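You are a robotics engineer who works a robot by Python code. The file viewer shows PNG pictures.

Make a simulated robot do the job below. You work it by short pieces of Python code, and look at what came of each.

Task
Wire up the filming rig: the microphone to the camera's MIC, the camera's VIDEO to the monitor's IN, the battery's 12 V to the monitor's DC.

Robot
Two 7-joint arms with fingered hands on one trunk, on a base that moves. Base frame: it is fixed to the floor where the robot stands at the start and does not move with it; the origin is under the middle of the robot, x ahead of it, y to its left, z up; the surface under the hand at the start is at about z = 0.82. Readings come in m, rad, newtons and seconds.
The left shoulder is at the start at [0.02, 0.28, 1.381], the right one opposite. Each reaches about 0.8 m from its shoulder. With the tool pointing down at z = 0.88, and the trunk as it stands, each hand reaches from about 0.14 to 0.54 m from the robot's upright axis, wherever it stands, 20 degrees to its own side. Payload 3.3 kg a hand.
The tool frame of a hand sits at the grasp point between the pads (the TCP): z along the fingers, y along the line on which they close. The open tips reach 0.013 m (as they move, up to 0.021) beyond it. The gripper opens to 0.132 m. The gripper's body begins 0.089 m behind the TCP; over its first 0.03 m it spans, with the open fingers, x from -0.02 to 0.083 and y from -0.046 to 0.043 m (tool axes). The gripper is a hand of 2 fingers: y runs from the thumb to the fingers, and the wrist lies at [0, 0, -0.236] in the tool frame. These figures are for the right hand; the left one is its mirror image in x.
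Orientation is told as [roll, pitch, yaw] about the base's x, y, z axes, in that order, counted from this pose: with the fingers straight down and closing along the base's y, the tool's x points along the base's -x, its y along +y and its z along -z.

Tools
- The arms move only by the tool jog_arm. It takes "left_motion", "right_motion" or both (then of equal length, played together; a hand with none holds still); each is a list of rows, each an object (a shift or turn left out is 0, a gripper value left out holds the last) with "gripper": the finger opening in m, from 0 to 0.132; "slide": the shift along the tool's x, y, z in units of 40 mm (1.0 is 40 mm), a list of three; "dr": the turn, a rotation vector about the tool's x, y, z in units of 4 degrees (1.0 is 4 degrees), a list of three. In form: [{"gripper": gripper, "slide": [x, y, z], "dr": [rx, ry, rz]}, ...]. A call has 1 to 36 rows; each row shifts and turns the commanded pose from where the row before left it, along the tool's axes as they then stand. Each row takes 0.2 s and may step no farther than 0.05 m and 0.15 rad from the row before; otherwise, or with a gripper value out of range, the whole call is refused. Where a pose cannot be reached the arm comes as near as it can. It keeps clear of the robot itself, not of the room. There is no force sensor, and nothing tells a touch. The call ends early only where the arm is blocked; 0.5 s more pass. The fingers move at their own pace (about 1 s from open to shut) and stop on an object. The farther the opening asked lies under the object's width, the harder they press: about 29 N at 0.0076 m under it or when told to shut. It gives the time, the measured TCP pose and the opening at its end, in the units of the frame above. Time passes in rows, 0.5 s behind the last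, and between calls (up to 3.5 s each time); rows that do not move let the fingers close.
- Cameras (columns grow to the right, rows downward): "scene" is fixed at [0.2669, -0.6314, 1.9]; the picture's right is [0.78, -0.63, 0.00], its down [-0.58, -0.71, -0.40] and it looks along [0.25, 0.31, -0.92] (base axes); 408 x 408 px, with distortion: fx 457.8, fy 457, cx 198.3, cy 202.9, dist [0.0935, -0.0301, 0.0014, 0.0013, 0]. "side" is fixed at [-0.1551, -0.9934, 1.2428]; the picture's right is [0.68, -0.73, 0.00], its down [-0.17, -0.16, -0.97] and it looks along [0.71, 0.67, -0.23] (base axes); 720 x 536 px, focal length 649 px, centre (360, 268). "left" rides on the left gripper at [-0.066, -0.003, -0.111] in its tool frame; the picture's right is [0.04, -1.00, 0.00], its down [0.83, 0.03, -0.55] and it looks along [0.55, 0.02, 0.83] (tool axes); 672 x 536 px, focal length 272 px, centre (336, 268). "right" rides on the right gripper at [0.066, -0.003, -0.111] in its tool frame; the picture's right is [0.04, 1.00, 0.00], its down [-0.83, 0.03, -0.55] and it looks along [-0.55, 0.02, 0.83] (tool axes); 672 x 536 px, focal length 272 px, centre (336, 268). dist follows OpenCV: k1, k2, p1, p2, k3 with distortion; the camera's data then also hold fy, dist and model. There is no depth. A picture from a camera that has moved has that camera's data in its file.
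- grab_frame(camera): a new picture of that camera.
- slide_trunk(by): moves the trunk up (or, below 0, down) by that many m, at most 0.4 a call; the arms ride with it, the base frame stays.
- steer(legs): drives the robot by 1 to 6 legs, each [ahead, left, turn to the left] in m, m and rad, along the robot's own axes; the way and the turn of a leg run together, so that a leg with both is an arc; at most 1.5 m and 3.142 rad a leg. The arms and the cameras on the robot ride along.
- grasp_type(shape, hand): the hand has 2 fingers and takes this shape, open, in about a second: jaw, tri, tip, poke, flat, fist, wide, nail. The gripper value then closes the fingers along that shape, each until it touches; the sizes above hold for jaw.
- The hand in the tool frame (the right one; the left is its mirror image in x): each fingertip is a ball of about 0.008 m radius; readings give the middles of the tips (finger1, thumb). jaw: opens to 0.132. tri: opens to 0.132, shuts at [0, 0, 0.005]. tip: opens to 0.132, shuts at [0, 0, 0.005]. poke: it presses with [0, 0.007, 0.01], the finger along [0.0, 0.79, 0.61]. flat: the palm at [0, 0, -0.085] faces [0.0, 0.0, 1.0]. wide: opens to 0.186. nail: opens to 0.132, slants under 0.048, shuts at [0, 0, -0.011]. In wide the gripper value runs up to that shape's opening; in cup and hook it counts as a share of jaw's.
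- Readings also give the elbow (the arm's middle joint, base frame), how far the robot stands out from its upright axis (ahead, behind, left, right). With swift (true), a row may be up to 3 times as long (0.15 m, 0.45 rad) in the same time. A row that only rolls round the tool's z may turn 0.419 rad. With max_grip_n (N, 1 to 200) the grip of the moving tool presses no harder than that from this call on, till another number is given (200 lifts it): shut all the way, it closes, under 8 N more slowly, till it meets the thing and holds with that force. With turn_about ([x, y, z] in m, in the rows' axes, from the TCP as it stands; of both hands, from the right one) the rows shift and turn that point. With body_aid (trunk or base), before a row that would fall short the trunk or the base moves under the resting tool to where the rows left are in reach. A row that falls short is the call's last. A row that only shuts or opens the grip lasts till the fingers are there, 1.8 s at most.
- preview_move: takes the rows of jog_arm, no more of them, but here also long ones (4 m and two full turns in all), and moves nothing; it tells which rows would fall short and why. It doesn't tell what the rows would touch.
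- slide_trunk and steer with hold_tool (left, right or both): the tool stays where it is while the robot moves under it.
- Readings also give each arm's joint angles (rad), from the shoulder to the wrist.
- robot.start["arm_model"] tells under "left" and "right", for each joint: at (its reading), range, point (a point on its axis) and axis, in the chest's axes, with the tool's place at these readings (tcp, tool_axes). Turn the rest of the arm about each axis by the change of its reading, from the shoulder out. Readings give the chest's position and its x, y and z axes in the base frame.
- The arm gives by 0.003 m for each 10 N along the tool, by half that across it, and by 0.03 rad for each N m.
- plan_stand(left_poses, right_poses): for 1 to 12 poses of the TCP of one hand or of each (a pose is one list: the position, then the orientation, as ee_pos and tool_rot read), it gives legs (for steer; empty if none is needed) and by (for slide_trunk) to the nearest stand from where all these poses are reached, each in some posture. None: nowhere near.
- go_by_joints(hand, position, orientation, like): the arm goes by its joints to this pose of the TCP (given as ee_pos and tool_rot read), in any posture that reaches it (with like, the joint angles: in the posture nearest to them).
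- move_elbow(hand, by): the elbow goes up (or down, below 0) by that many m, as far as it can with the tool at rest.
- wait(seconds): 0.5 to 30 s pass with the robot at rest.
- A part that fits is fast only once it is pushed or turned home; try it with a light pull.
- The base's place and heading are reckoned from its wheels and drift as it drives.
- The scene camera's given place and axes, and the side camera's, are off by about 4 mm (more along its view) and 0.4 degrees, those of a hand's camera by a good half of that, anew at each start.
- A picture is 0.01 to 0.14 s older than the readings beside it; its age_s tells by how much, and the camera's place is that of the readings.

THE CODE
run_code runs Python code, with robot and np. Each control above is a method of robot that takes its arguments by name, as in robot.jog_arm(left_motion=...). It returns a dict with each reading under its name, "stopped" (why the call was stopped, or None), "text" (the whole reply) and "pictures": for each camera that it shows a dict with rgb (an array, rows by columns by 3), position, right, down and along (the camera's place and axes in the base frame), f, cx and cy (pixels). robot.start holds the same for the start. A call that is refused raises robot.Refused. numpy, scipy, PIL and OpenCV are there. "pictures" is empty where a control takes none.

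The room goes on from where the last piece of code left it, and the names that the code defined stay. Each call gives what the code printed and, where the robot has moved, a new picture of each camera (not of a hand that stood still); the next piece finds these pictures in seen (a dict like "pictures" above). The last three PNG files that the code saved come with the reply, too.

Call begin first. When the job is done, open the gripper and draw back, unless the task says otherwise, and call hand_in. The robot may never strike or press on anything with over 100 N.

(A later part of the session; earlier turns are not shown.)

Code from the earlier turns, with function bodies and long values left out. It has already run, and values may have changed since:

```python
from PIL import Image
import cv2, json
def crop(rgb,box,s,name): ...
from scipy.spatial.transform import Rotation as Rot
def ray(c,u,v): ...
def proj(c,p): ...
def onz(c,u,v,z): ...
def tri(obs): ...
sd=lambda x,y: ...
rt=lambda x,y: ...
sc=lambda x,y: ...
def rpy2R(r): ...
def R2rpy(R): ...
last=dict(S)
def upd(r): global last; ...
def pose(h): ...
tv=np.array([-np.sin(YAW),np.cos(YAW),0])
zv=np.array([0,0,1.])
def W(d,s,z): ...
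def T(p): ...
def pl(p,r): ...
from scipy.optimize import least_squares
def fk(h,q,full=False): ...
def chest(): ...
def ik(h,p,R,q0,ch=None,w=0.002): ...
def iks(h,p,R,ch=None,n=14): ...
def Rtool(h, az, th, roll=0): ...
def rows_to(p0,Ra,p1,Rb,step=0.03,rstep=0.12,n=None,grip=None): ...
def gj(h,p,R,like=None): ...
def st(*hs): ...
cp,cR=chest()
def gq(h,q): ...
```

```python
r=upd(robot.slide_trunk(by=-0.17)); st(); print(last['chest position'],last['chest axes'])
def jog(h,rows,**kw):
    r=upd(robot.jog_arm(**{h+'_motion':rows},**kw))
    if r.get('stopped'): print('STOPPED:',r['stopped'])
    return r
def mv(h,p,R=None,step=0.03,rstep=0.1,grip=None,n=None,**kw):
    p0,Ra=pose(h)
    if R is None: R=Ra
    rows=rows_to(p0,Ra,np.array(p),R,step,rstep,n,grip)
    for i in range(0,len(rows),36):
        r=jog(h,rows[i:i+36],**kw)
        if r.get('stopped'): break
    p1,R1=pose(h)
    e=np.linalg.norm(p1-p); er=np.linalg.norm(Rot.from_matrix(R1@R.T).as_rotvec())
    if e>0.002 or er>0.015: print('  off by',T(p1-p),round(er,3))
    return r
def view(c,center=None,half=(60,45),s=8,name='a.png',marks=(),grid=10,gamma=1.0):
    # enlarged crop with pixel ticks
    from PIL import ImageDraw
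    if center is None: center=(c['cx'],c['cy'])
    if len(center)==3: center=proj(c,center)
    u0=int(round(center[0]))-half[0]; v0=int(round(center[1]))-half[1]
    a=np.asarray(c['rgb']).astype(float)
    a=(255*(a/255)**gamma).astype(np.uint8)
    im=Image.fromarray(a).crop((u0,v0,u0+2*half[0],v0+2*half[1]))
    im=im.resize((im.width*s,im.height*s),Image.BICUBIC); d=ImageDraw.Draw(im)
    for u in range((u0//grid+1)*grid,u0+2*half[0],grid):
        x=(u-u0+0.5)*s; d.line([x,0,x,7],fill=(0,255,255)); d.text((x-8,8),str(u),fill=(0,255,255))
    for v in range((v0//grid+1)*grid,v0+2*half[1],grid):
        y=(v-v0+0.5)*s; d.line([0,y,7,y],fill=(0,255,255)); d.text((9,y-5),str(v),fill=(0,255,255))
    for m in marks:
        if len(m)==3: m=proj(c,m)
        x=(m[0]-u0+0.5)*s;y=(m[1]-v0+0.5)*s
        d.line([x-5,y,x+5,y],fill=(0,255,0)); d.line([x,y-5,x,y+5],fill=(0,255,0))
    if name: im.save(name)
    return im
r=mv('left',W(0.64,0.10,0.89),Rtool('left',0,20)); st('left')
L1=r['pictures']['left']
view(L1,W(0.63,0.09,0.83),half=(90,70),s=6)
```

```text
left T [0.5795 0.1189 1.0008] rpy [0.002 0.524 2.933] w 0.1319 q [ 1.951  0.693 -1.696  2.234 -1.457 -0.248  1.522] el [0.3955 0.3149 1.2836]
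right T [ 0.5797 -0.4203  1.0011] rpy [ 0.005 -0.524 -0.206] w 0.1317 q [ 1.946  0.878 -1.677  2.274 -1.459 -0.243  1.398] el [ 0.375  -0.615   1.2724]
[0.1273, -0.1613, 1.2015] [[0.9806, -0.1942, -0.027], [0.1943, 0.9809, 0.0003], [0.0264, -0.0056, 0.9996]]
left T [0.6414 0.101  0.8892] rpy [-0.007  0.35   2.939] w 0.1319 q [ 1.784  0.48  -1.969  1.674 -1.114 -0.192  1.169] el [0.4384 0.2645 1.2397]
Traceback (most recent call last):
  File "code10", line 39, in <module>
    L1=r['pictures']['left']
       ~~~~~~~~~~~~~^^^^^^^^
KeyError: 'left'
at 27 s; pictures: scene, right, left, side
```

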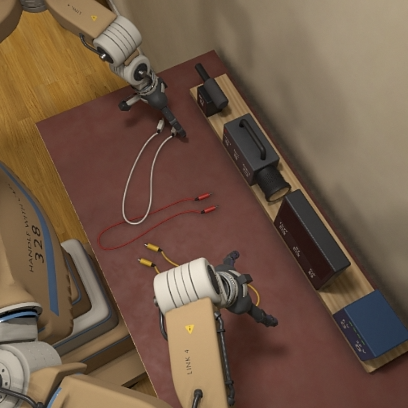

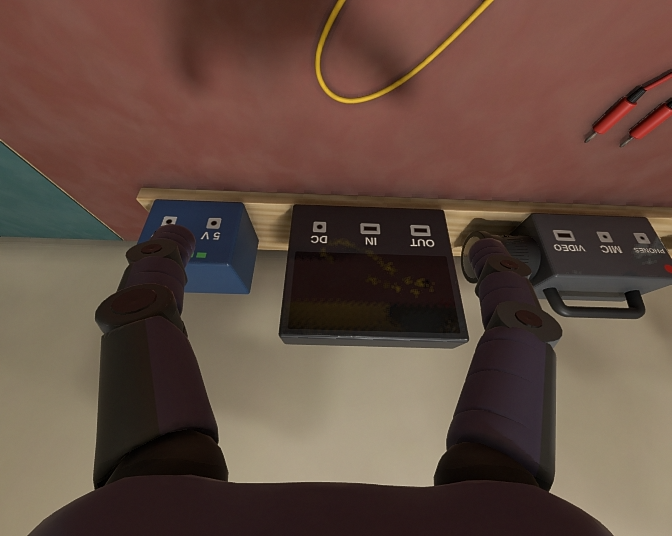

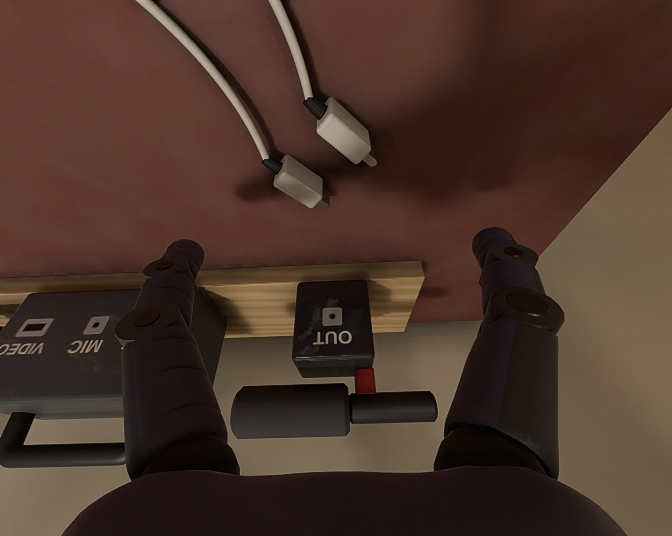

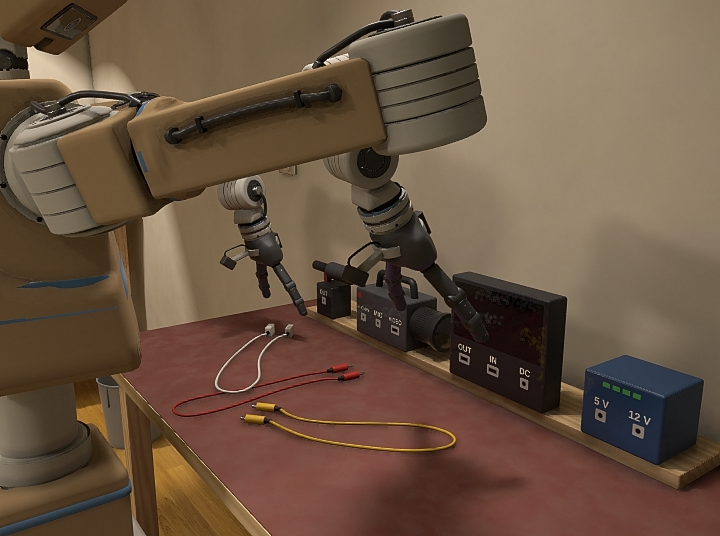

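```python
def cam(n):
    r=robot.grab_frame(camera=n); upd(r); return r['pictures'][n]
L1=seen['left']; R1=seen['right']
view(L1,(320,150),half=(80,70),s=7,gamma=0.8)
view(R1,(370,232),half=(70,25),s=8,name='b.png',gamma=0.8)
a=view(L1,(332,318),half=(25,25),s=10,name=None,gamma=0.8); b=view(L1,(60,328),half=(60,25),s=10,name=None,gamma=0.8)
def hcat(ims,name):
    im=Image.new('RGB',(sum(i.width for i in ims)+4*len(ims),max(i.height for i in ims))); x=0
    for i in ims: im.paste(i,(x,0)); x+=i.width+4
    im.save(name)
hcat([a,b],'c.png')
```

```text
at 27 s; pictures: a.png, b.png, c.png
```

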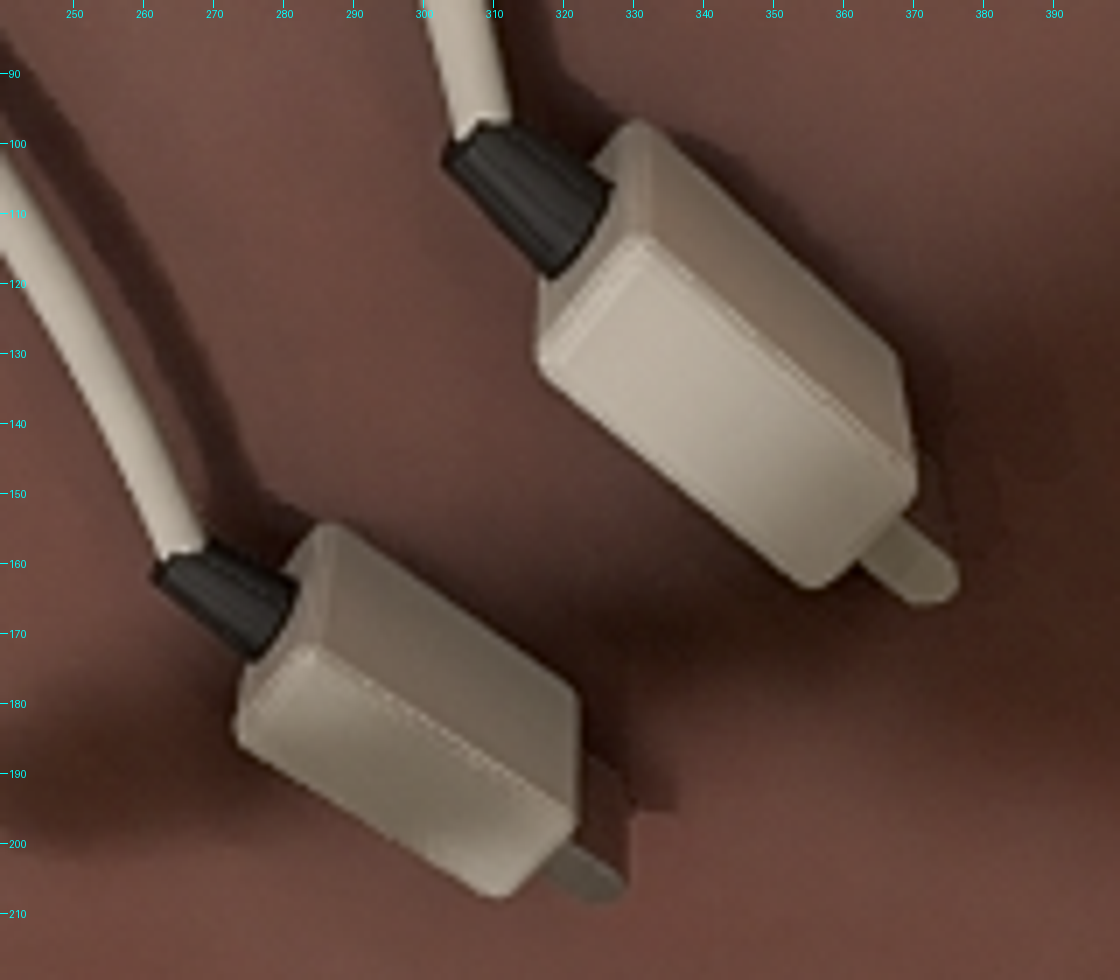

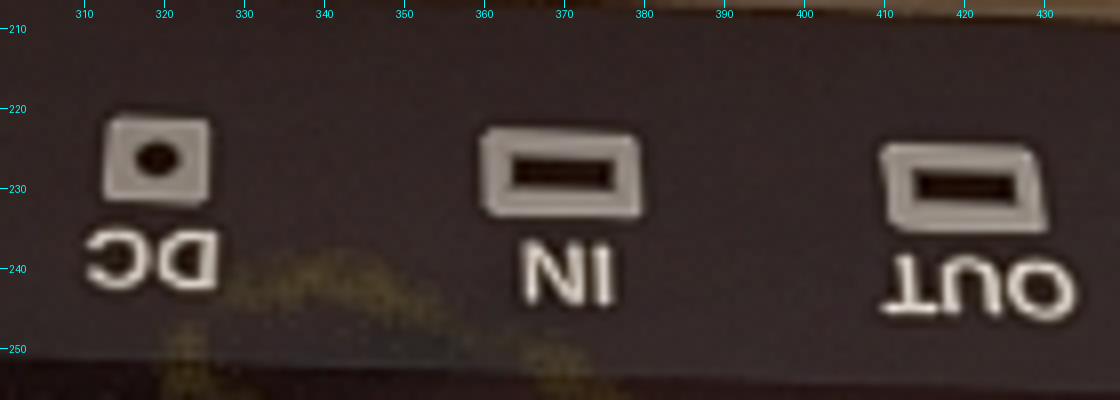

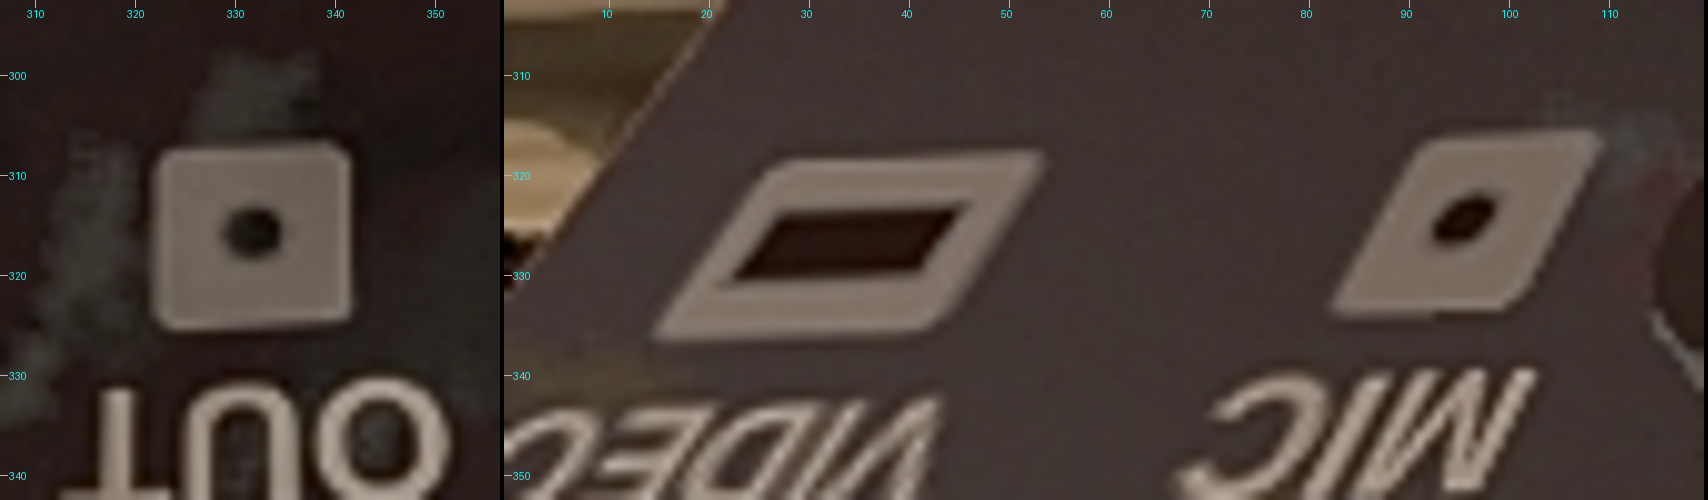

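```python
OBS=[]  # stored frames
mv('left',W(0.62,0.06,0.92),Rtool('left',0,25),grip=0.03)
mv('left',W(0.62,-0.04,0.90),Rtool('left',0,25)); L2=cam('left')
mv('left',W(0.61,-0.136,0.875),Rtool('left',0,25)); L3=cam('left'); st('left'); print(last['left_fingertips'])
view(L3,W(0.62,-0.156,0.826),half=(100,70),s=6,gamma=0.8)
```

```text
off by [ 0.0021  0.0014 -0.0016] 0.008
left T [ 0.6093 -0.1367  0.8756] rpy [-0.007  0.436  2.936] w 0.0301 q [ 1.689 -0.262 -1.899  1.264 -1.248 -0.248  1.532] el [0.4473 0.0537 1.2163]
[[-0.0004, 0.0222, 0.0056], [0.0005, -0.0231, 0.0051]]
at 32 s; pictures: scene, left, side, a.png
```

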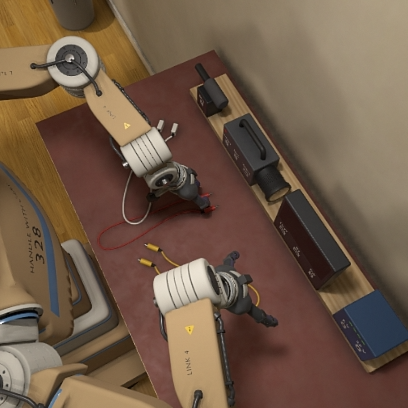

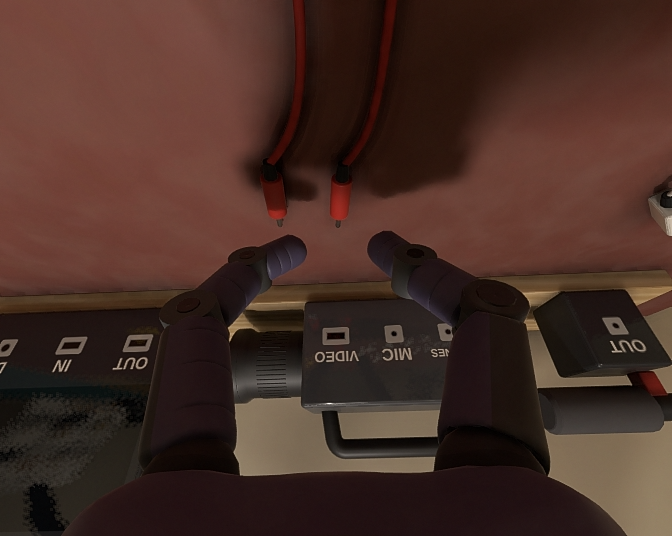

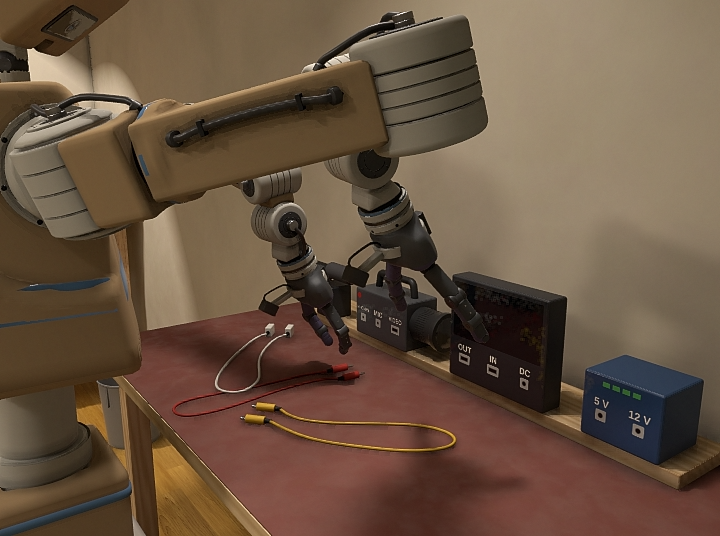

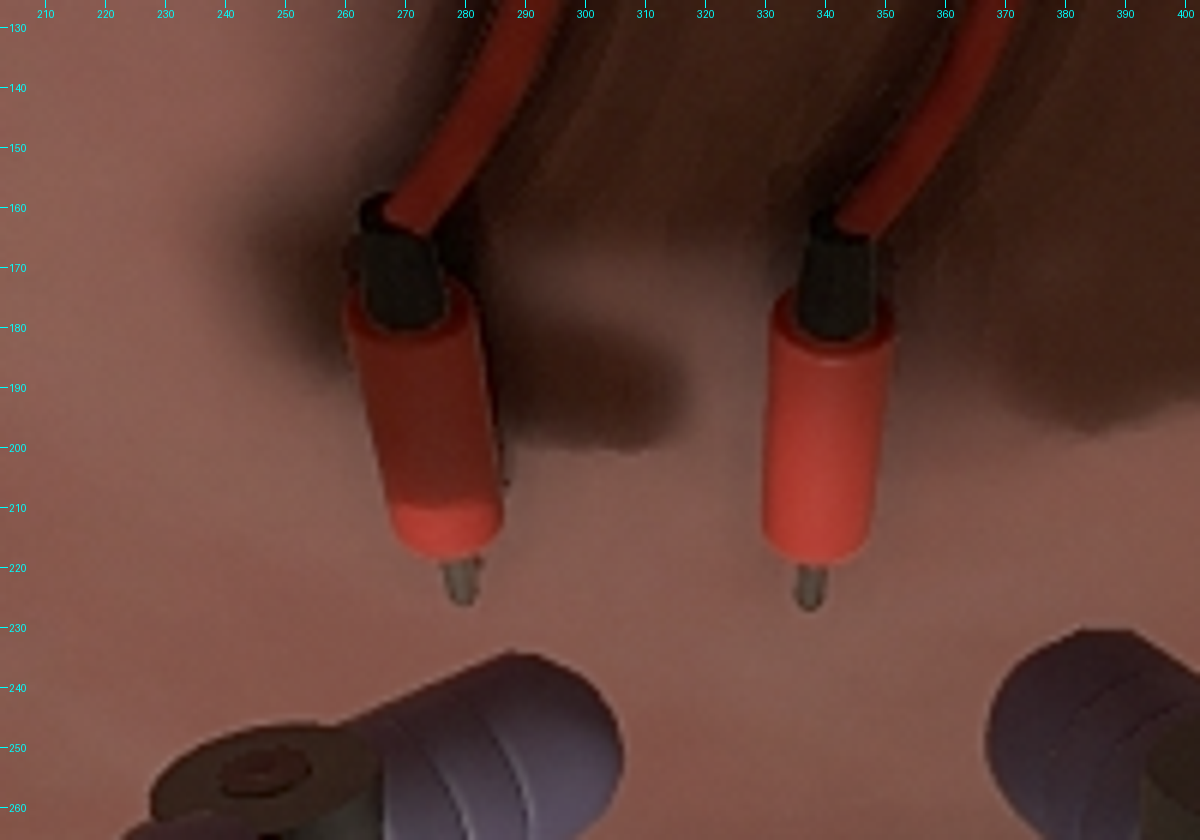

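```python
def snap(h):
    c=dict(cam(h)); c['hand']=h
    if h in('left','right'):
        c['tcp'],c['R']=pose(h); c['tips']=np.array(last[h+'_fingertips'])
    return c
CAL=[]
for d,s,z,az,th,ro in [(0.63,-0.10,0.89,0,35,0),(0.64,-0.06,0.90,-30,30,0),(0.64,0.0,0.92,-40,20,0),(0.64,-0.03,0.90,20,30,0),(0.63,0.02,0.93,0,10,0),(0.65,0.06,0.90,0,35,15),(0.65,0.10,0.90,-25,30,-15),(0.60,0.10,0.95,0,30,0)]:
    mv('left',W(d,s,z),Rtool('left',az,th,ro)); robot.wait(seconds=0.5); CAL.append(snap('left'))
st('left')
for d,s,z,az,th,ro in [(0.63,-0.42,0.92,0,30,0),(0.63,-0.50,0.91,-20,25,0),(0.64,-0.45,0.90,30,30,15),(0.63,-0.36,0.93,-25,15,0),(0.63,-0.28,0.90,0,35,-15),(0.62,-0.22,0.92,35,30,0),(0.62,-0.18,0.90,10,30,0)]:
    mv('right',W(d,s,z),Rtool('right',az,th,ro)); robot.wait(seconds=0.5); CAL.append(snap('right'))
st('right')
ims=[Image.fromarray(c['rgb']).resize((336,268)) for c in CAL]
im=Image.new('RGB',(336*4,268*4))
for i,a in enumerate(ims): im.paste(a,(336*(i%4),268*(i//4)))
im.save('a.png')
```

```text
off by [0.0002 0.002  0.0004] 0.008
  off by [-0.0027 -0.0033  0.0011] 0.007
  off by [-0.0003  0.0019 -0.0009] 0.007
  off by [ 0.0013 -0.0008 -0.0019] 0.003
  off by [ 0.0005 -0.0013  0.0015] 0.005
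left T [0.6005 0.0987 0.9515] rpy [0.001 0.525 2.941] w 0.0301 q [ 1.997  0.538 -2.051  2.114 -1.141 -0.365  1.515] el [0.4179 0.2807 1.2992]
  off by [-0.0002 -0.0024 -0.0032] 0.001
  off by [0.0018 0.001  0.0025] 0.003
right T [ 0.6195 -0.1802  0.8986] rpy [-0.002 -0.524 -0.038] w 0.1317 q [ 1.834  0.009 -2.026  1.702 -1.068 -0.347  1.522] el [ 0.4622 -0.3857  1.2613]
at 67 s; pictures: scene, right, left, side, a.png
```

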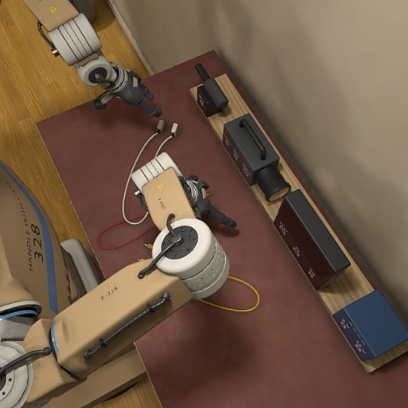

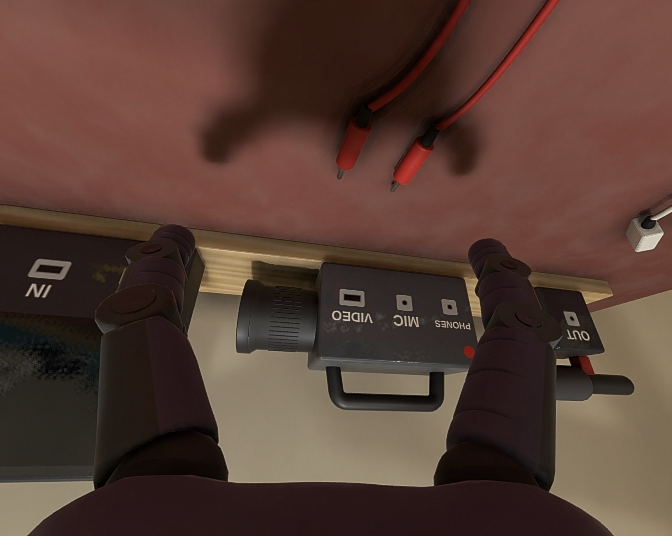

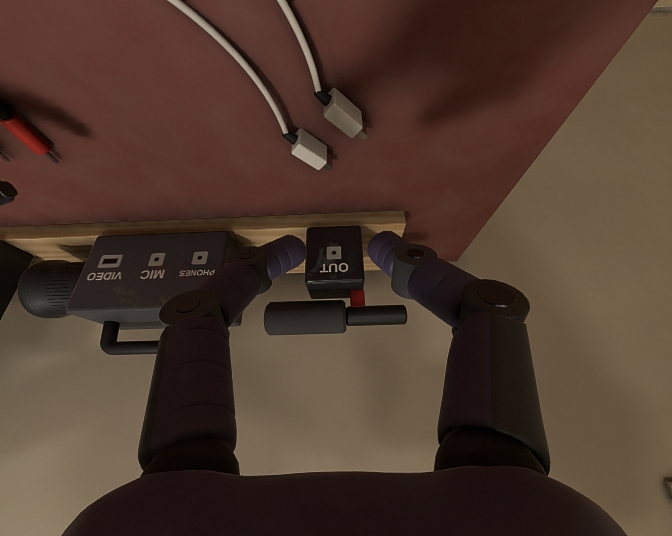

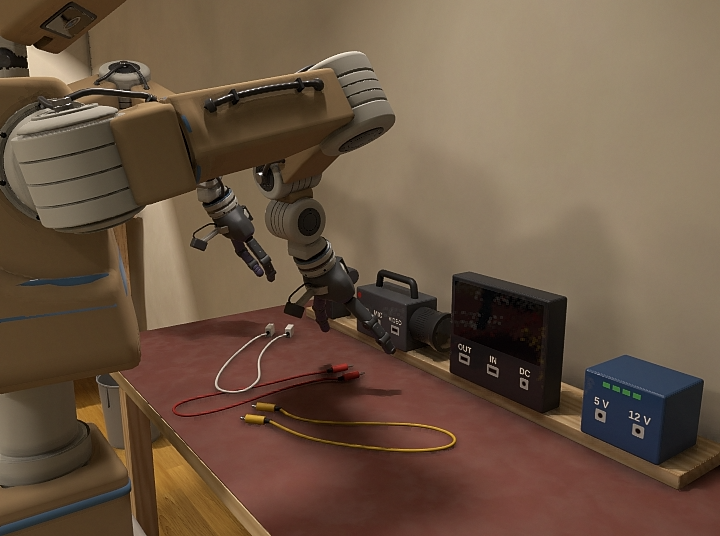

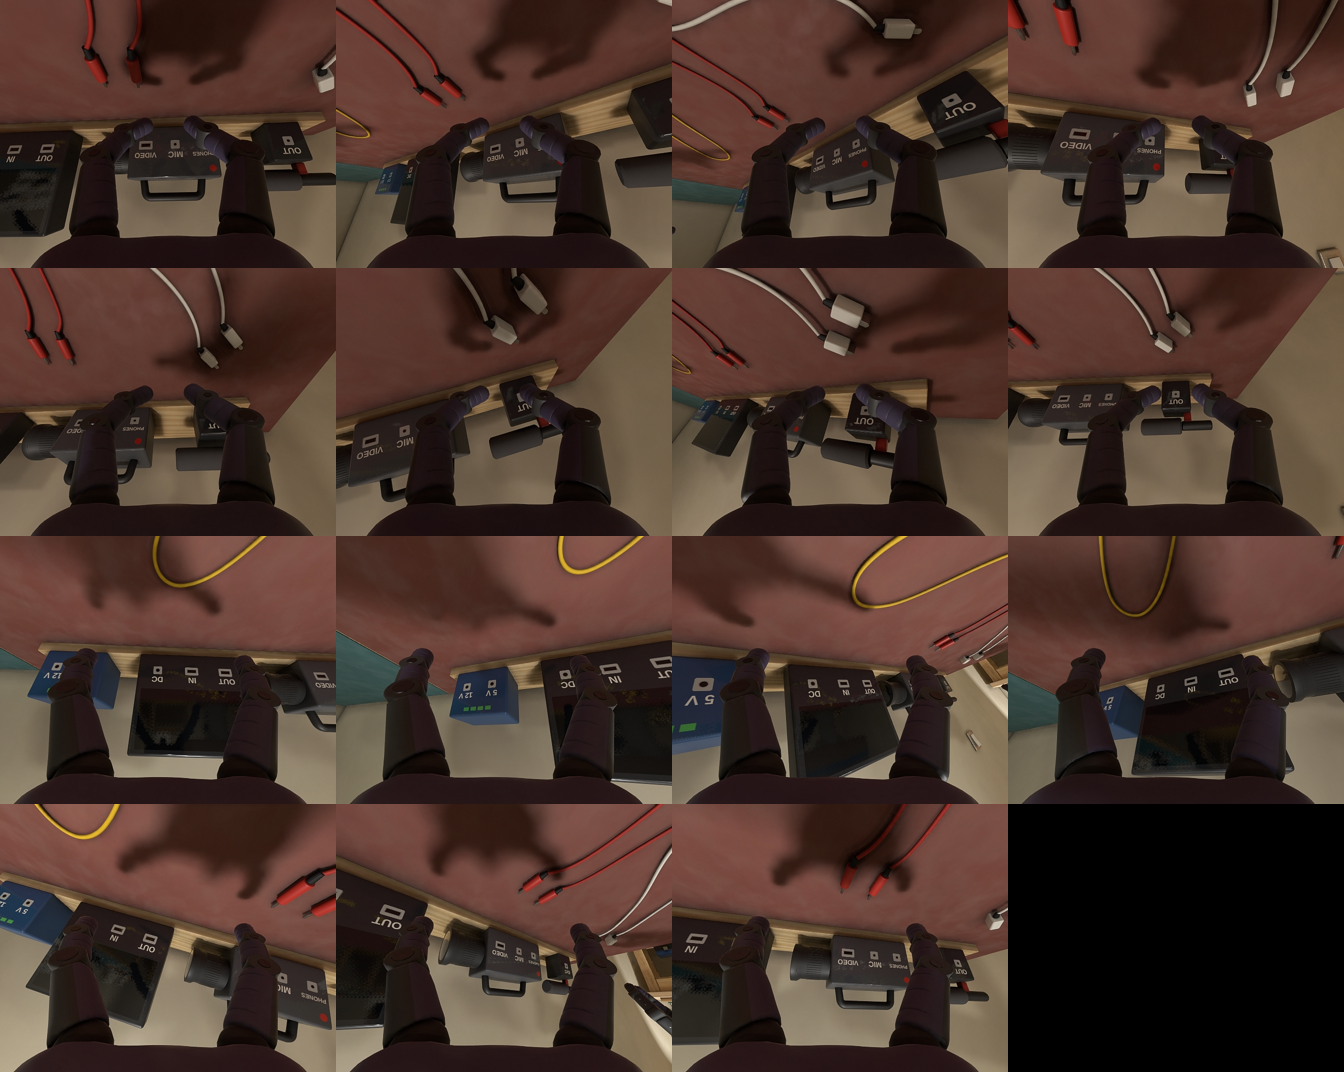

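```python
from scipy import ndimage as ndi
SOCK=dict(micout=W(0.735,0.093,0.877),phones=W(0.729,-0.052,0.877),mic=W(0.729,-0.0994,0.877),video=W(0.729,-0.1486,0.877),OUT=W(0.730,-0.321,0.877),IN=W(0.730,-0.381,0.877),DC=W(0.730,-0.44,0.877),v5=W(0.738,-0.562,0.877),v12=W(0.738,-0.612,0.877))
KIND=dict(micout='j',phones='j',mic='j',video='h',OUT='h',IN='h',DC='b',v5='b',v12='b')
def projN(c,Pn):
    q=Pn-c['position']; Z=q@c['along']; return np.stack([c['cx']+c['f']*(q@c['right'])/Z,c['cy']+c['f']*(q@c['down'])/Z],-1)
RES=0.0002
def rect(c,p,hw=0.022,hh=0.022,res=RES,color=False):
    a=np.arange(-round(hw/res),round(hw/res)+1)*res; b=np.arange(-round(hh/res),round(hh/res)+1)*res
    G=p[None,None]-a[None,:,None]*tv-b[:,None,None]*zv
    uv=projN(c,G).astype(np.float32); g=np.asarray(c['rgb']).astype(np.float32)
    if not color: g=g[...,:2].mean(2)
    return cv2.remap(g,uv[...,0],uv[...,1],cv2.INTER_CUBIC)
def templ(k):
    pw,ph,hw,hh=dict(j=(12.5,12.5,4,4),b=(14.5,14.5,6,6),h=(22,13,14,5))[k]
    a=np.arange(-int((pw/2+1.5)/0.2),int((pw/2+1.5)/0.2)+1)*0.2; b=np.arange(-int((ph/2+1.5)/0.2),int((ph/2+1.5)/0.2)+1)*0.2
    X,Y=np.meshgrid(a,b); t=np.full(X.shape,0.25,np.float32); t[(abs(X)<pw/2)&(abs(Y)<ph/2)]=1
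    t[((abs(X)<hw/2)&(abs(Y)<hh/2)) if k=='h' else (X**2+Y**2<hw**2/4)]=0
    return cv2.GaussianBlur(t,(0,0),2.5)
TM={k:templ(k) for k in 'jbh'}
def findsock(c,n,p=None,rad=0.022):
    p=SOCK[n] if p is None else p
    if (p-c['position'])@c['along']<0.03: return None
    uv=proj(c,p)
    if not(8<uv[0]<c['rgb'].shape[1]-8 and 8<uv[1]<528): return None
    g=rect(c,p,rad,rad); t=TM[KIND[n]]; m=cv2.matchTemplate(g,t,cv2.TM_CCOEFF_NORMED)
    iy,ix=np.unravel_index(m.argmax(),m.shape)
    x=ix+t.shape[1]//2-g.shape[1]//2; y=iy+t.shape[0]//2-g.shape[0]//2
    q=p-x*RES*tv-y*RES*zv
    return proj(c,q),m.max(),q
OB=[];tiles=[]
for i,c in enumerate(CAL):
    for n in SOCK:
        r=findsock(c,n)
        if r is None or r[1]<0.8 or np.linalg.norm(r[2]-c['position'])>0.36: continue
        OB.append((i,n,r[0],r[1])); tiles.append(np.clip(rect(c,r[2],0.013,0.009,color=True)*1.5,0,255).astype(np.uint8))
print([(i,n,round(s,2)) for i,n,uv,s in OB])
im=Image.new('RGB',(133*10,93*((len(tiles)+9)//10)))
for i,a in enumerate(tiles): im.paste(Image.fromarray(a),(133*(i%10),93*(i//10)))
im.save('a.png')
def corr(c,x):
    d=dict(c); R=c['R']; dR=Rot.from_rotvec(R@x[3:6]).as_matrix()
    d['position']=c['position']+R@x[:3]
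    for k in('right','down','along'): d[k]=dR@c[k]
    return d
names=list(SOCK)
def res(x):
    cs=[corr(c,x[:6] if c['hand']=='left' else x[6:12]) for c in CAL]
    r=[(proj(cs[i],x[12+3*names.index(n):15+3*names.index(n)])-uv)/0.5 for i,n,uv,s in OB]
    return np.r_[np.ravel(r),x[:3]/0.0025,x[6:9]/0.0025,x[3:6]/0.004,x[9:12]/0.004]
x0=np.r_[np.zeros(12),np.ravel([SOCK[n] for n in names])]
sol=least_squares(res,x0,loss='soft_l1'); x=sol.x
print(x[:6],x[6:12]); 
for j,n in enumerate(names): print(n,T(x[12+3*j:15+3*j]))
rr=sol.fun[:2*len(OB)].reshape(-1,2)*0.5
print('rms',rr.std(0))
for i in range(len(CAL)): print(i,np.round(rr[[k for k,o in enumerate(OB) if o[0]==i]],1).tolist())
```

```text
[(8, 'OUT', np.float32(0.82)), (8, 'DC', np.float32(0.95)), (8, 'v12', np.float32(0.94)), (9, 'IN', np.float32(0.82)), (9, 'DC', np.float32(0.94)), (9, 'v5', np.float32(0.9)), (9, 'v12', np.float32(0.94)), (10, 'OUT', np.float32(0.84)), (10, 'IN', np.float32(0.83)), (10, 'DC', np.float32(0.95)), (10, 'v5', np.float32(0.9)), (11, 'IN', np.float32(0.82)), (11, 'DC', np.float32(0.96)), (11, 'v5', np.float32(0.9)), (14, 'IN', np.float32(0.81))]
[0. 0. 0. 0. 0. 0.] [-0.0029 -0.001   0.0004 -0.0025  0.0006 -0.0006]
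micout [0.7431 0.1082 0.8696]
phones [ 0.7376 -0.0589  0.8702]
mic [ 0.731  -0.0984  0.8891]
video [ 0.7366 -0.1488  0.9103]
OUT [ 0.7363 -0.3169  0.8766]
IN [ 0.7358 -0.3773  0.8767]
DC [ 0.7363 -0.4372  0.8764]
v5 [ 0.7347 -0.5597  0.8772]
v12 [ 0.7373 -0.613   0.8756]
rms [0.254  0.1236]
0 []
1 []
2 []
3 []
4 []
5 []
6 []
7 []
8 [[-0.0, 0.1], [0.0, 0.2], [0.0, 0.1]]
9 [[0.0, 0.1], [0.2, 0.1], [0.4, 0.1], [-0.0, -0.1]]
10 [[0.0, -0.1], [0.1, -0.2], [-0.1, -0.3], [-0.1, 0.0]]
11 [[-0.9, 0.0], [-0.1, -0.0], [-0.1, -0.2]]
12 []
13 []
14 [[0.2, 0.1]]
at 67 s; pictures: a.png
```

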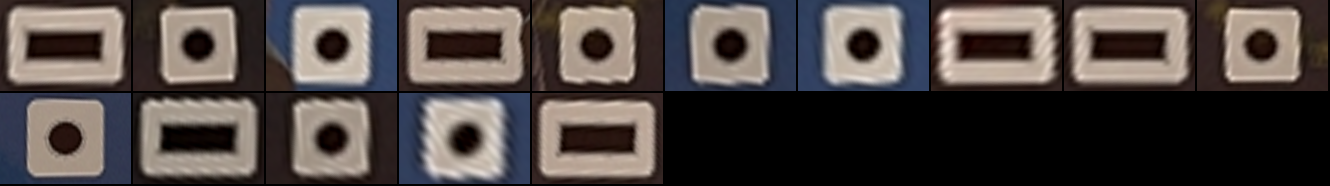

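```python
def templ(k):
    pw,ph,hw,hh=dict(j=(13.3,13.3,4.3,4.3),b=(15.3,15.3,6.4,6.4),h=(23.8,14.6,14.8,5.5))[k]
    a=np.arange(-int((pw/2+1.5)/0.2),int((pw/2+1.5)/0.2)+1)*0.2; b=np.arange(-int((ph/2+1.5)/0.2),int((ph/2+1.5)/0.2)+1)*0.2
    X,Y=np.meshgrid(a,b); t=np.full(X.shape,0.2,np.float32); t[(abs(X)<pw/2)&(abs(Y)<ph/2)]=1
    t[((abs(X)<hw/2)&(abs(Y)<hh/2)) if k=='h' else (X**2+Y**2<hw**2/4)]=0
    return cv2.GaussianBlur(t,(0,0),2.0)
TM={k:templ(k) for k in 'jbh'}
for n in ('micout','phones','mic','video','OUT','IN','DC'): 
    t=T(SOCK[n]); SOCK[n]=W(0.735,t[1]+0.002,0.8765)
OB=[];tiles=[]
for i,c in enumerate(CAL):
    for n in SOCK:
        r=findsock(c,n)
        if r is None or r[1]<0.85 or np.linalg.norm(r[2]-c['position'])>0.36: continue
        OB.append((i,n,r[0],r[1])); tiles.append(np.clip(rect(c,r[2],0.013,0.009,color=True)*1.5,0,255).astype(np.uint8))
print([(i,n,round(float(s),2)) for i,n,uv,s in OB])
im=Image.new('RGB',(133*10,93*((len(tiles)+9)//10)))
for i,a in enumerate(tiles): im.paste(Image.fromarray(a),(133*(i%10),93*(i//10)))
im.save('a.png')
x0=np.r_[np.zeros(12),np.ravel([SOCK[n] for n in names])]
sol=least_squares(res,x0,loss='soft_l1'); x=sol.x
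print(x[:6],x[6:12]); 
for j,n in enumerate(names): print(n,T(x[12+3*j:15+3*j]))
rr=sol.fun[:2*len(OB)].reshape(-1,2)*0.5
print('rms',rr.std(0))
for i in range(len(CAL)): print(i,np.round(rr[[k for k,o in enumerate(OB) if o[0]==i]],1).tolist())
print(np.sqrt(np.diag(np.linalg.inv(sol.jac.T@sol.jac)))[:18])
```

```text
[(0, 'video', 0.93), (0, 'OUT', 0.95), (1, 'video', 0.94), (2, 'video', 0.94), (3, 'video', 0.93), (5, 'video', 0.93), (8, 'OUT', 0.95), (8, 'IN', 0.93), (8, 'DC', 0.97), (8, 'v12', 0.98), (9, 'IN', 0.94), (9, 'DC', 0.96), (9, 'v5', 0.97), (9, 'v12', 0.98), (10, 'OUT', 0.94), (10, 'IN', 0.94), (10, 'DC', 0.96), (10, 'v5', 0.97), (11, 'OUT', 0.94), (11, 'IN', 0.94), (11, 'DC', 0.97), (11, 'v5', 0.96), (12, 'OUT', 0.91), (12, 'IN', 0.94), (13, 'video', 0.92), (13, 'OUT', 0.92), (14, 'video', 0.92), (14, 'IN', 0.94)]
[ 0.0003  0.0021 -0.0022  0.0024 -0.0015 -0.0024] [-0.002  -0.0015  0.0014 -0.0009  0.001  -0.001 ]
micout [0.7366 0.0955 0.8767]
phones [ 0.7341 -0.052   0.8753]
mic [ 0.733  -0.0997  0.8767]
video [ 0.7359 -0.1431  0.8749]
OUT [ 0.7356 -0.3175  0.8749]
IN [ 0.7352 -0.3779  0.8753]
DC [ 0.7357 -0.4378  0.875 ]
v5 [ 0.7338 -0.5599  0.8762]
v12 [ 0.7363 -0.6132  0.8747]
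rms [0.5571 0.4562]
0 [[0.4, 1.3], [0.3, 0.1]]
1 [[-0.5, -0.5]]
2 [[1.9, -0.2]]
3 [[-1.2, 0.5]]
4 []
5 [[-0.1, -1.3]]
6 []
7 []
8 [[0.2, -0.2], [0.1, -0.0], [0.1, 0.1], [0.0, 0.1]]
9 [[-0.0, 0.3], [0.1, 0.1], [0.4, 0.3], [-0.0, -0.1]]
10 [[0.3, -0.3], [0.2, -0.4], [-0.0, -0.3], [-0.1, -0.1]]
11 [[-1.2, 0.0], [-1.0, 0.1], [-0.1, 0.1], [-0.1, -0.1]]
12 [[0.2, -0.1], [0.0, 0.4]]
13 [[-0.2, 0.7], [-0.3, 0.5]]
14 [[0.3, -0.6], [0.2, -0.2]]
Traceback (most recent call last):
  File "code15", line 28, in <module>
    print(np.sqrt(np.diag(np.linalg.inv(sol.jac.T@sol.jac)))[:18])
                          ~~~~~~~~~~~~~^^^^^^^^^^^^^^^^^^^
numpy.linalg.LinAlgError: Singular matrix
at 67 s; pictures: a.png
```

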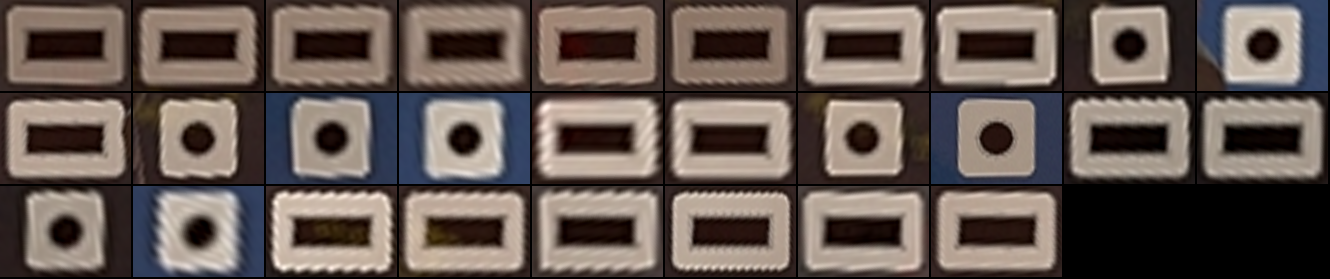

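```python
ims=[]
for i,n in [(0,'mic'),(0,'micout'),(7,'micout'),(14,'mic'),(3,'mic')]:
    r=findsock(CAL[i],n); print(r[1],T(r[2])); ims.append(Image.fromarray(np.clip(rect(CAL[i],r[2],0.012,0.012,res=0.0001,color=True)*1.5,0,255).astype(np.uint8)))
hcat(ims,'a.png')
```

```text
0.6326952 [ 0.735  -0.0912  0.8725]
0.59001046 [0.735  0.099  0.8721]
0.5568517 [0.735  0.0962 0.8701]
0.6009368 [ 0.735  -0.0908  0.8753]
0.34885925 [ 0.735  -0.1108  0.8795]
at 67 s; pictures: a.png
```

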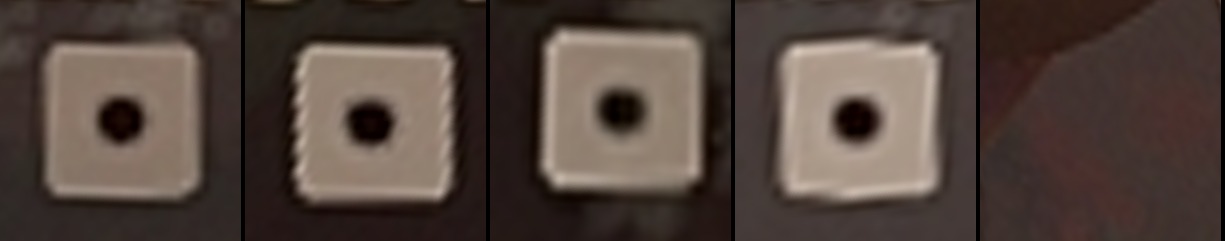

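```python
def templ(k):
    pw,ph,hw,hh=dict(j=(15.4,15.4,4.6,4.6),b=(15.3,15.3,6.4,6.4),h=(23.8,15.0,14.8,5.5))[k]
    a=np.arange(-int((pw/2+1.5)/0.2),int((pw/2+1.5)/0.2)+1)*0.2; b=np.arange(-int((ph/2+1.5)/0.2),int((ph/2+1.5)/0.2)+1)*0.2
    X,Y=np.meshgrid(a,b); t=np.full(X.shape,0.2,np.float32); t[(abs(X)<pw/2)&(abs(Y)<ph/2)]=1
    t[((abs(X)<hw/2)&(abs(Y)<hh/2)) if k=='h' else (X**2+Y**2<hw**2/4)]=0
    return cv2.GaussianBlur(t,(0,0),2.0)
TM={k:templ(k) for k in 'jbh'}
SOCK['mic']=W(0.735,-0.092,0.875);SOCK['phones']=W(0.735,-0.043,0.875);SOCK['micout']=W(0.735,0.098,0.875)
OB=[]
for i,c in enumerate(CAL):
    for n in SOCK:
        r=findsock(c,n)
        if r is None or r[1]<0.88 or np.linalg.norm(r[2]-c['position'])>0.36: continue
        OB.append((i,n,r[0],r[1]))
print([(i,n) for i,n,uv,s in OB])
NC=len(CAL)
def res(x):
    e=x[39:].reshape(NC,6)
    cs=[corr(c,(x[:6] if c['hand']=='left' else x[6:12])+e[i]) for i,c in enumerate(CAL)]
    r=[(proj(cs[i],x[12+3*names.index(n):15+3*names.index(n)])-uv)/0.2 for i,n,uv,s in OB]
    return np.r_[np.ravel(r),x[:3]/0.0025,x[6:9]/0.0025,x[3:6]/0.004,x[9:12]/0.004,e[:,:3].ravel()/0.0004,e[:,3:].ravel()/0.001]
x0=np.r_[np.zeros(12),np.ravel([SOCK[n] for n in names]),np.zeros(6*NC)]
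sol=least_squares(res,x0,loss='soft_l1'); x=sol.x
print(x[:6],x[6:12]); 
for j,n in enumerate(names): print(n,T(x[12+3*j:15+3*j]))
rr=sol.fun[:2*len(OB)].reshape(-1,2)*0.2
print('rms',rr.std(0)); print(x[39:].reshape(NC,6))
print(np.sqrt(np.diag(np.linalg.pinv(sol.jac.T@sol.jac)))[:18])
XC={'left':x[:6].copy(),'right':x[6:12].copy()}
for j,n in enumerate(names): SOCK[n]=x[12+3*j:15+3*j].copy()
c=corr(CAL[7],XC['left']); tp=[c['tcp']+c['R']@t for t in c['tips']]
print([proj(c,t) for t in tp],[proj(CAL[7],t) for t in tp])
view(c,(337,250),half=(80,30),s=8,marks=tp,gamma=0.7)
```

```text
[(0, 'micout'), (0, 'mic'), (0, 'video'), (0, 'OUT'), (1, 'mic'), (1, 'video'), (2, 'micout'), (2, 'phones'), (2, 'mic'), (2, 'video'), (3, 'phones'), (3, 'video'), (4, 'phones'), (5, 'mic'), (5, 'video'), (7, 'micout'), (7, 'phones'), (7, 'mic'), (8, 'OUT'), (8, 'IN'), (8, 'DC'), (8, 'v12'), (9, 'IN'), (9, 'DC'), (9, 'v5'), (9, 'v12'), (10, 'OUT'), (10, 'IN'), (10, 'DC'), (10, 'v5'), (11, 'OUT'), (11, 'IN'), (11, 'DC'), (11, 'v5'), (12, 'phones'), (12, 'OUT'), (12, 'IN'), (13, 'phones'), (13, 'mic'), (13, 'video'), (13, 'OUT'), (14, 'phones'), (14, 'mic'), (14, 'video'), (14, 'IN')]
[ 0.0003  0.0014 -0.0011  0.0018  0.0049  0.0002] [-0.0032  0.0005  0.0009  0.0017  0.0016 -0.003 ]
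micout [0.7319 0.0943 0.8767]
phones [ 0.7329 -0.0459  0.8767]
mic [ 0.7333 -0.0919  0.8766]
video [ 0.7338 -0.1418  0.8765]
OUT [ 0.7361 -0.3159  0.876 ]
IN [ 0.7359 -0.3761  0.8763]
DC [ 0.7358 -0.4361  0.8764]
v5 [ 0.7349 -0.5585  0.8774]
v12 [ 0.7348 -0.6094  0.8777]
rms [0.0549 0.0515]
[[ 0.0013 -0.0004 -0.0001  0.0013  0.0006  0.0004]
 [-0.0003  0.0009  0.0004 -0.0004 -0.0007  0.0003]
 [-0.0004 -0.0005  0.0005  0.0004 -0.0006 -0.0011]
 [ 0.0001  0.0006 -0.0009 -0.0007  0.0004  0.0002]
 [ 0.     -0.0004  0.0001  0.0004 -0.0001 -0.0003]
 [-0.0005  0.0005 -0.0001 -0.0005 -0.0002  0.0008]
 [-0.      0.     -0.      0.      0.      0.    ]
 [ 0.0008 -0.0001 -0.0001  0.      0.0009 -0.0005]
 [-0.0001  0.     -0.0003  0.     -0.0003 -0.0003]
 [ 0.0001  0.0002 -0.0006 -0.0006 -0.0001 -0.0001]
 [ 0.     -0.0001  0.0001 -0.      0.0001  0.0002]
 [-0.     -0.0005  0.0002  0.0002  0.0002  0.0004]
 [-0.001  -0.0001  0.001   0.0023 -0.      0.0001]
 [ 0.0001  0.0002 -0.001  -0.0003 -0.0003 -0.0002]
 [ 0.0004  0.0001  0.0003 -0.0003  0.0006 -0.0002]]
[0.0011 0.001  0.0011 0.0023 0.003  0.0022 0.0009 0.0008 0.0011 0.0024 0.0017 0.0022 0.0011 0.0009 0.0014 0.0008 0.0007 0.0013]
[array([293.6569, 249.9595]), array([385.0309, 248.4994])] [array([291.1171, 253.0189]), array([382.9114, 251.6737])]
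at 67 s; pictures: a.png
```

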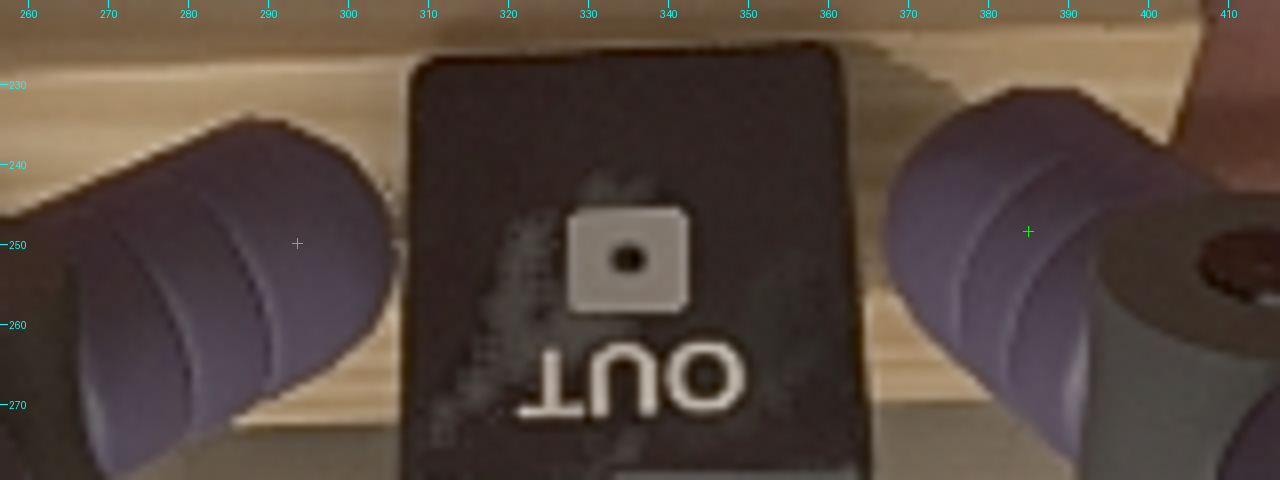

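```python
RA=CAL[-1]
mv('right',W(0.50,-0.24,0.92),Rtool('right',50,20),grip=0.03); Y1=snap('right')
mv('right',W(0.44,-0.23,0.885),Rtool('right',100,25)); robot.wait(seconds=0.5); Y2=snap('right'); st('right'); print(Y2['tips'])
c=corr(Y2,XC['right']); tp=[c['tcp']+c['R']@t for t in c['tips']]; print([proj(c,t) for t in tp])
view(c,(330,195),half=(110,85),s=6,marks=tp,gamma=0.75)
```

```text
off by [ 0.0015 -0.0009 -0.0013] 0.006
right T [ 0.4415 -0.2309  0.8837] rpy [ 0.005 -0.434  1.534] w 0.0299 q [ 1.847  0.541 -2.101  2.185 -0.695  0.026 -0.159] el [ 0.4363 -0.5352  1.2524]
[[ 0.      0.0229  0.0058]
 [ 0.0001 -0.0219  0.005 ]]
[array([378.3001, 244.6069]), array([284.1567, 241.5948])]
at 73 s; pictures: scene, right, side, a.png
```

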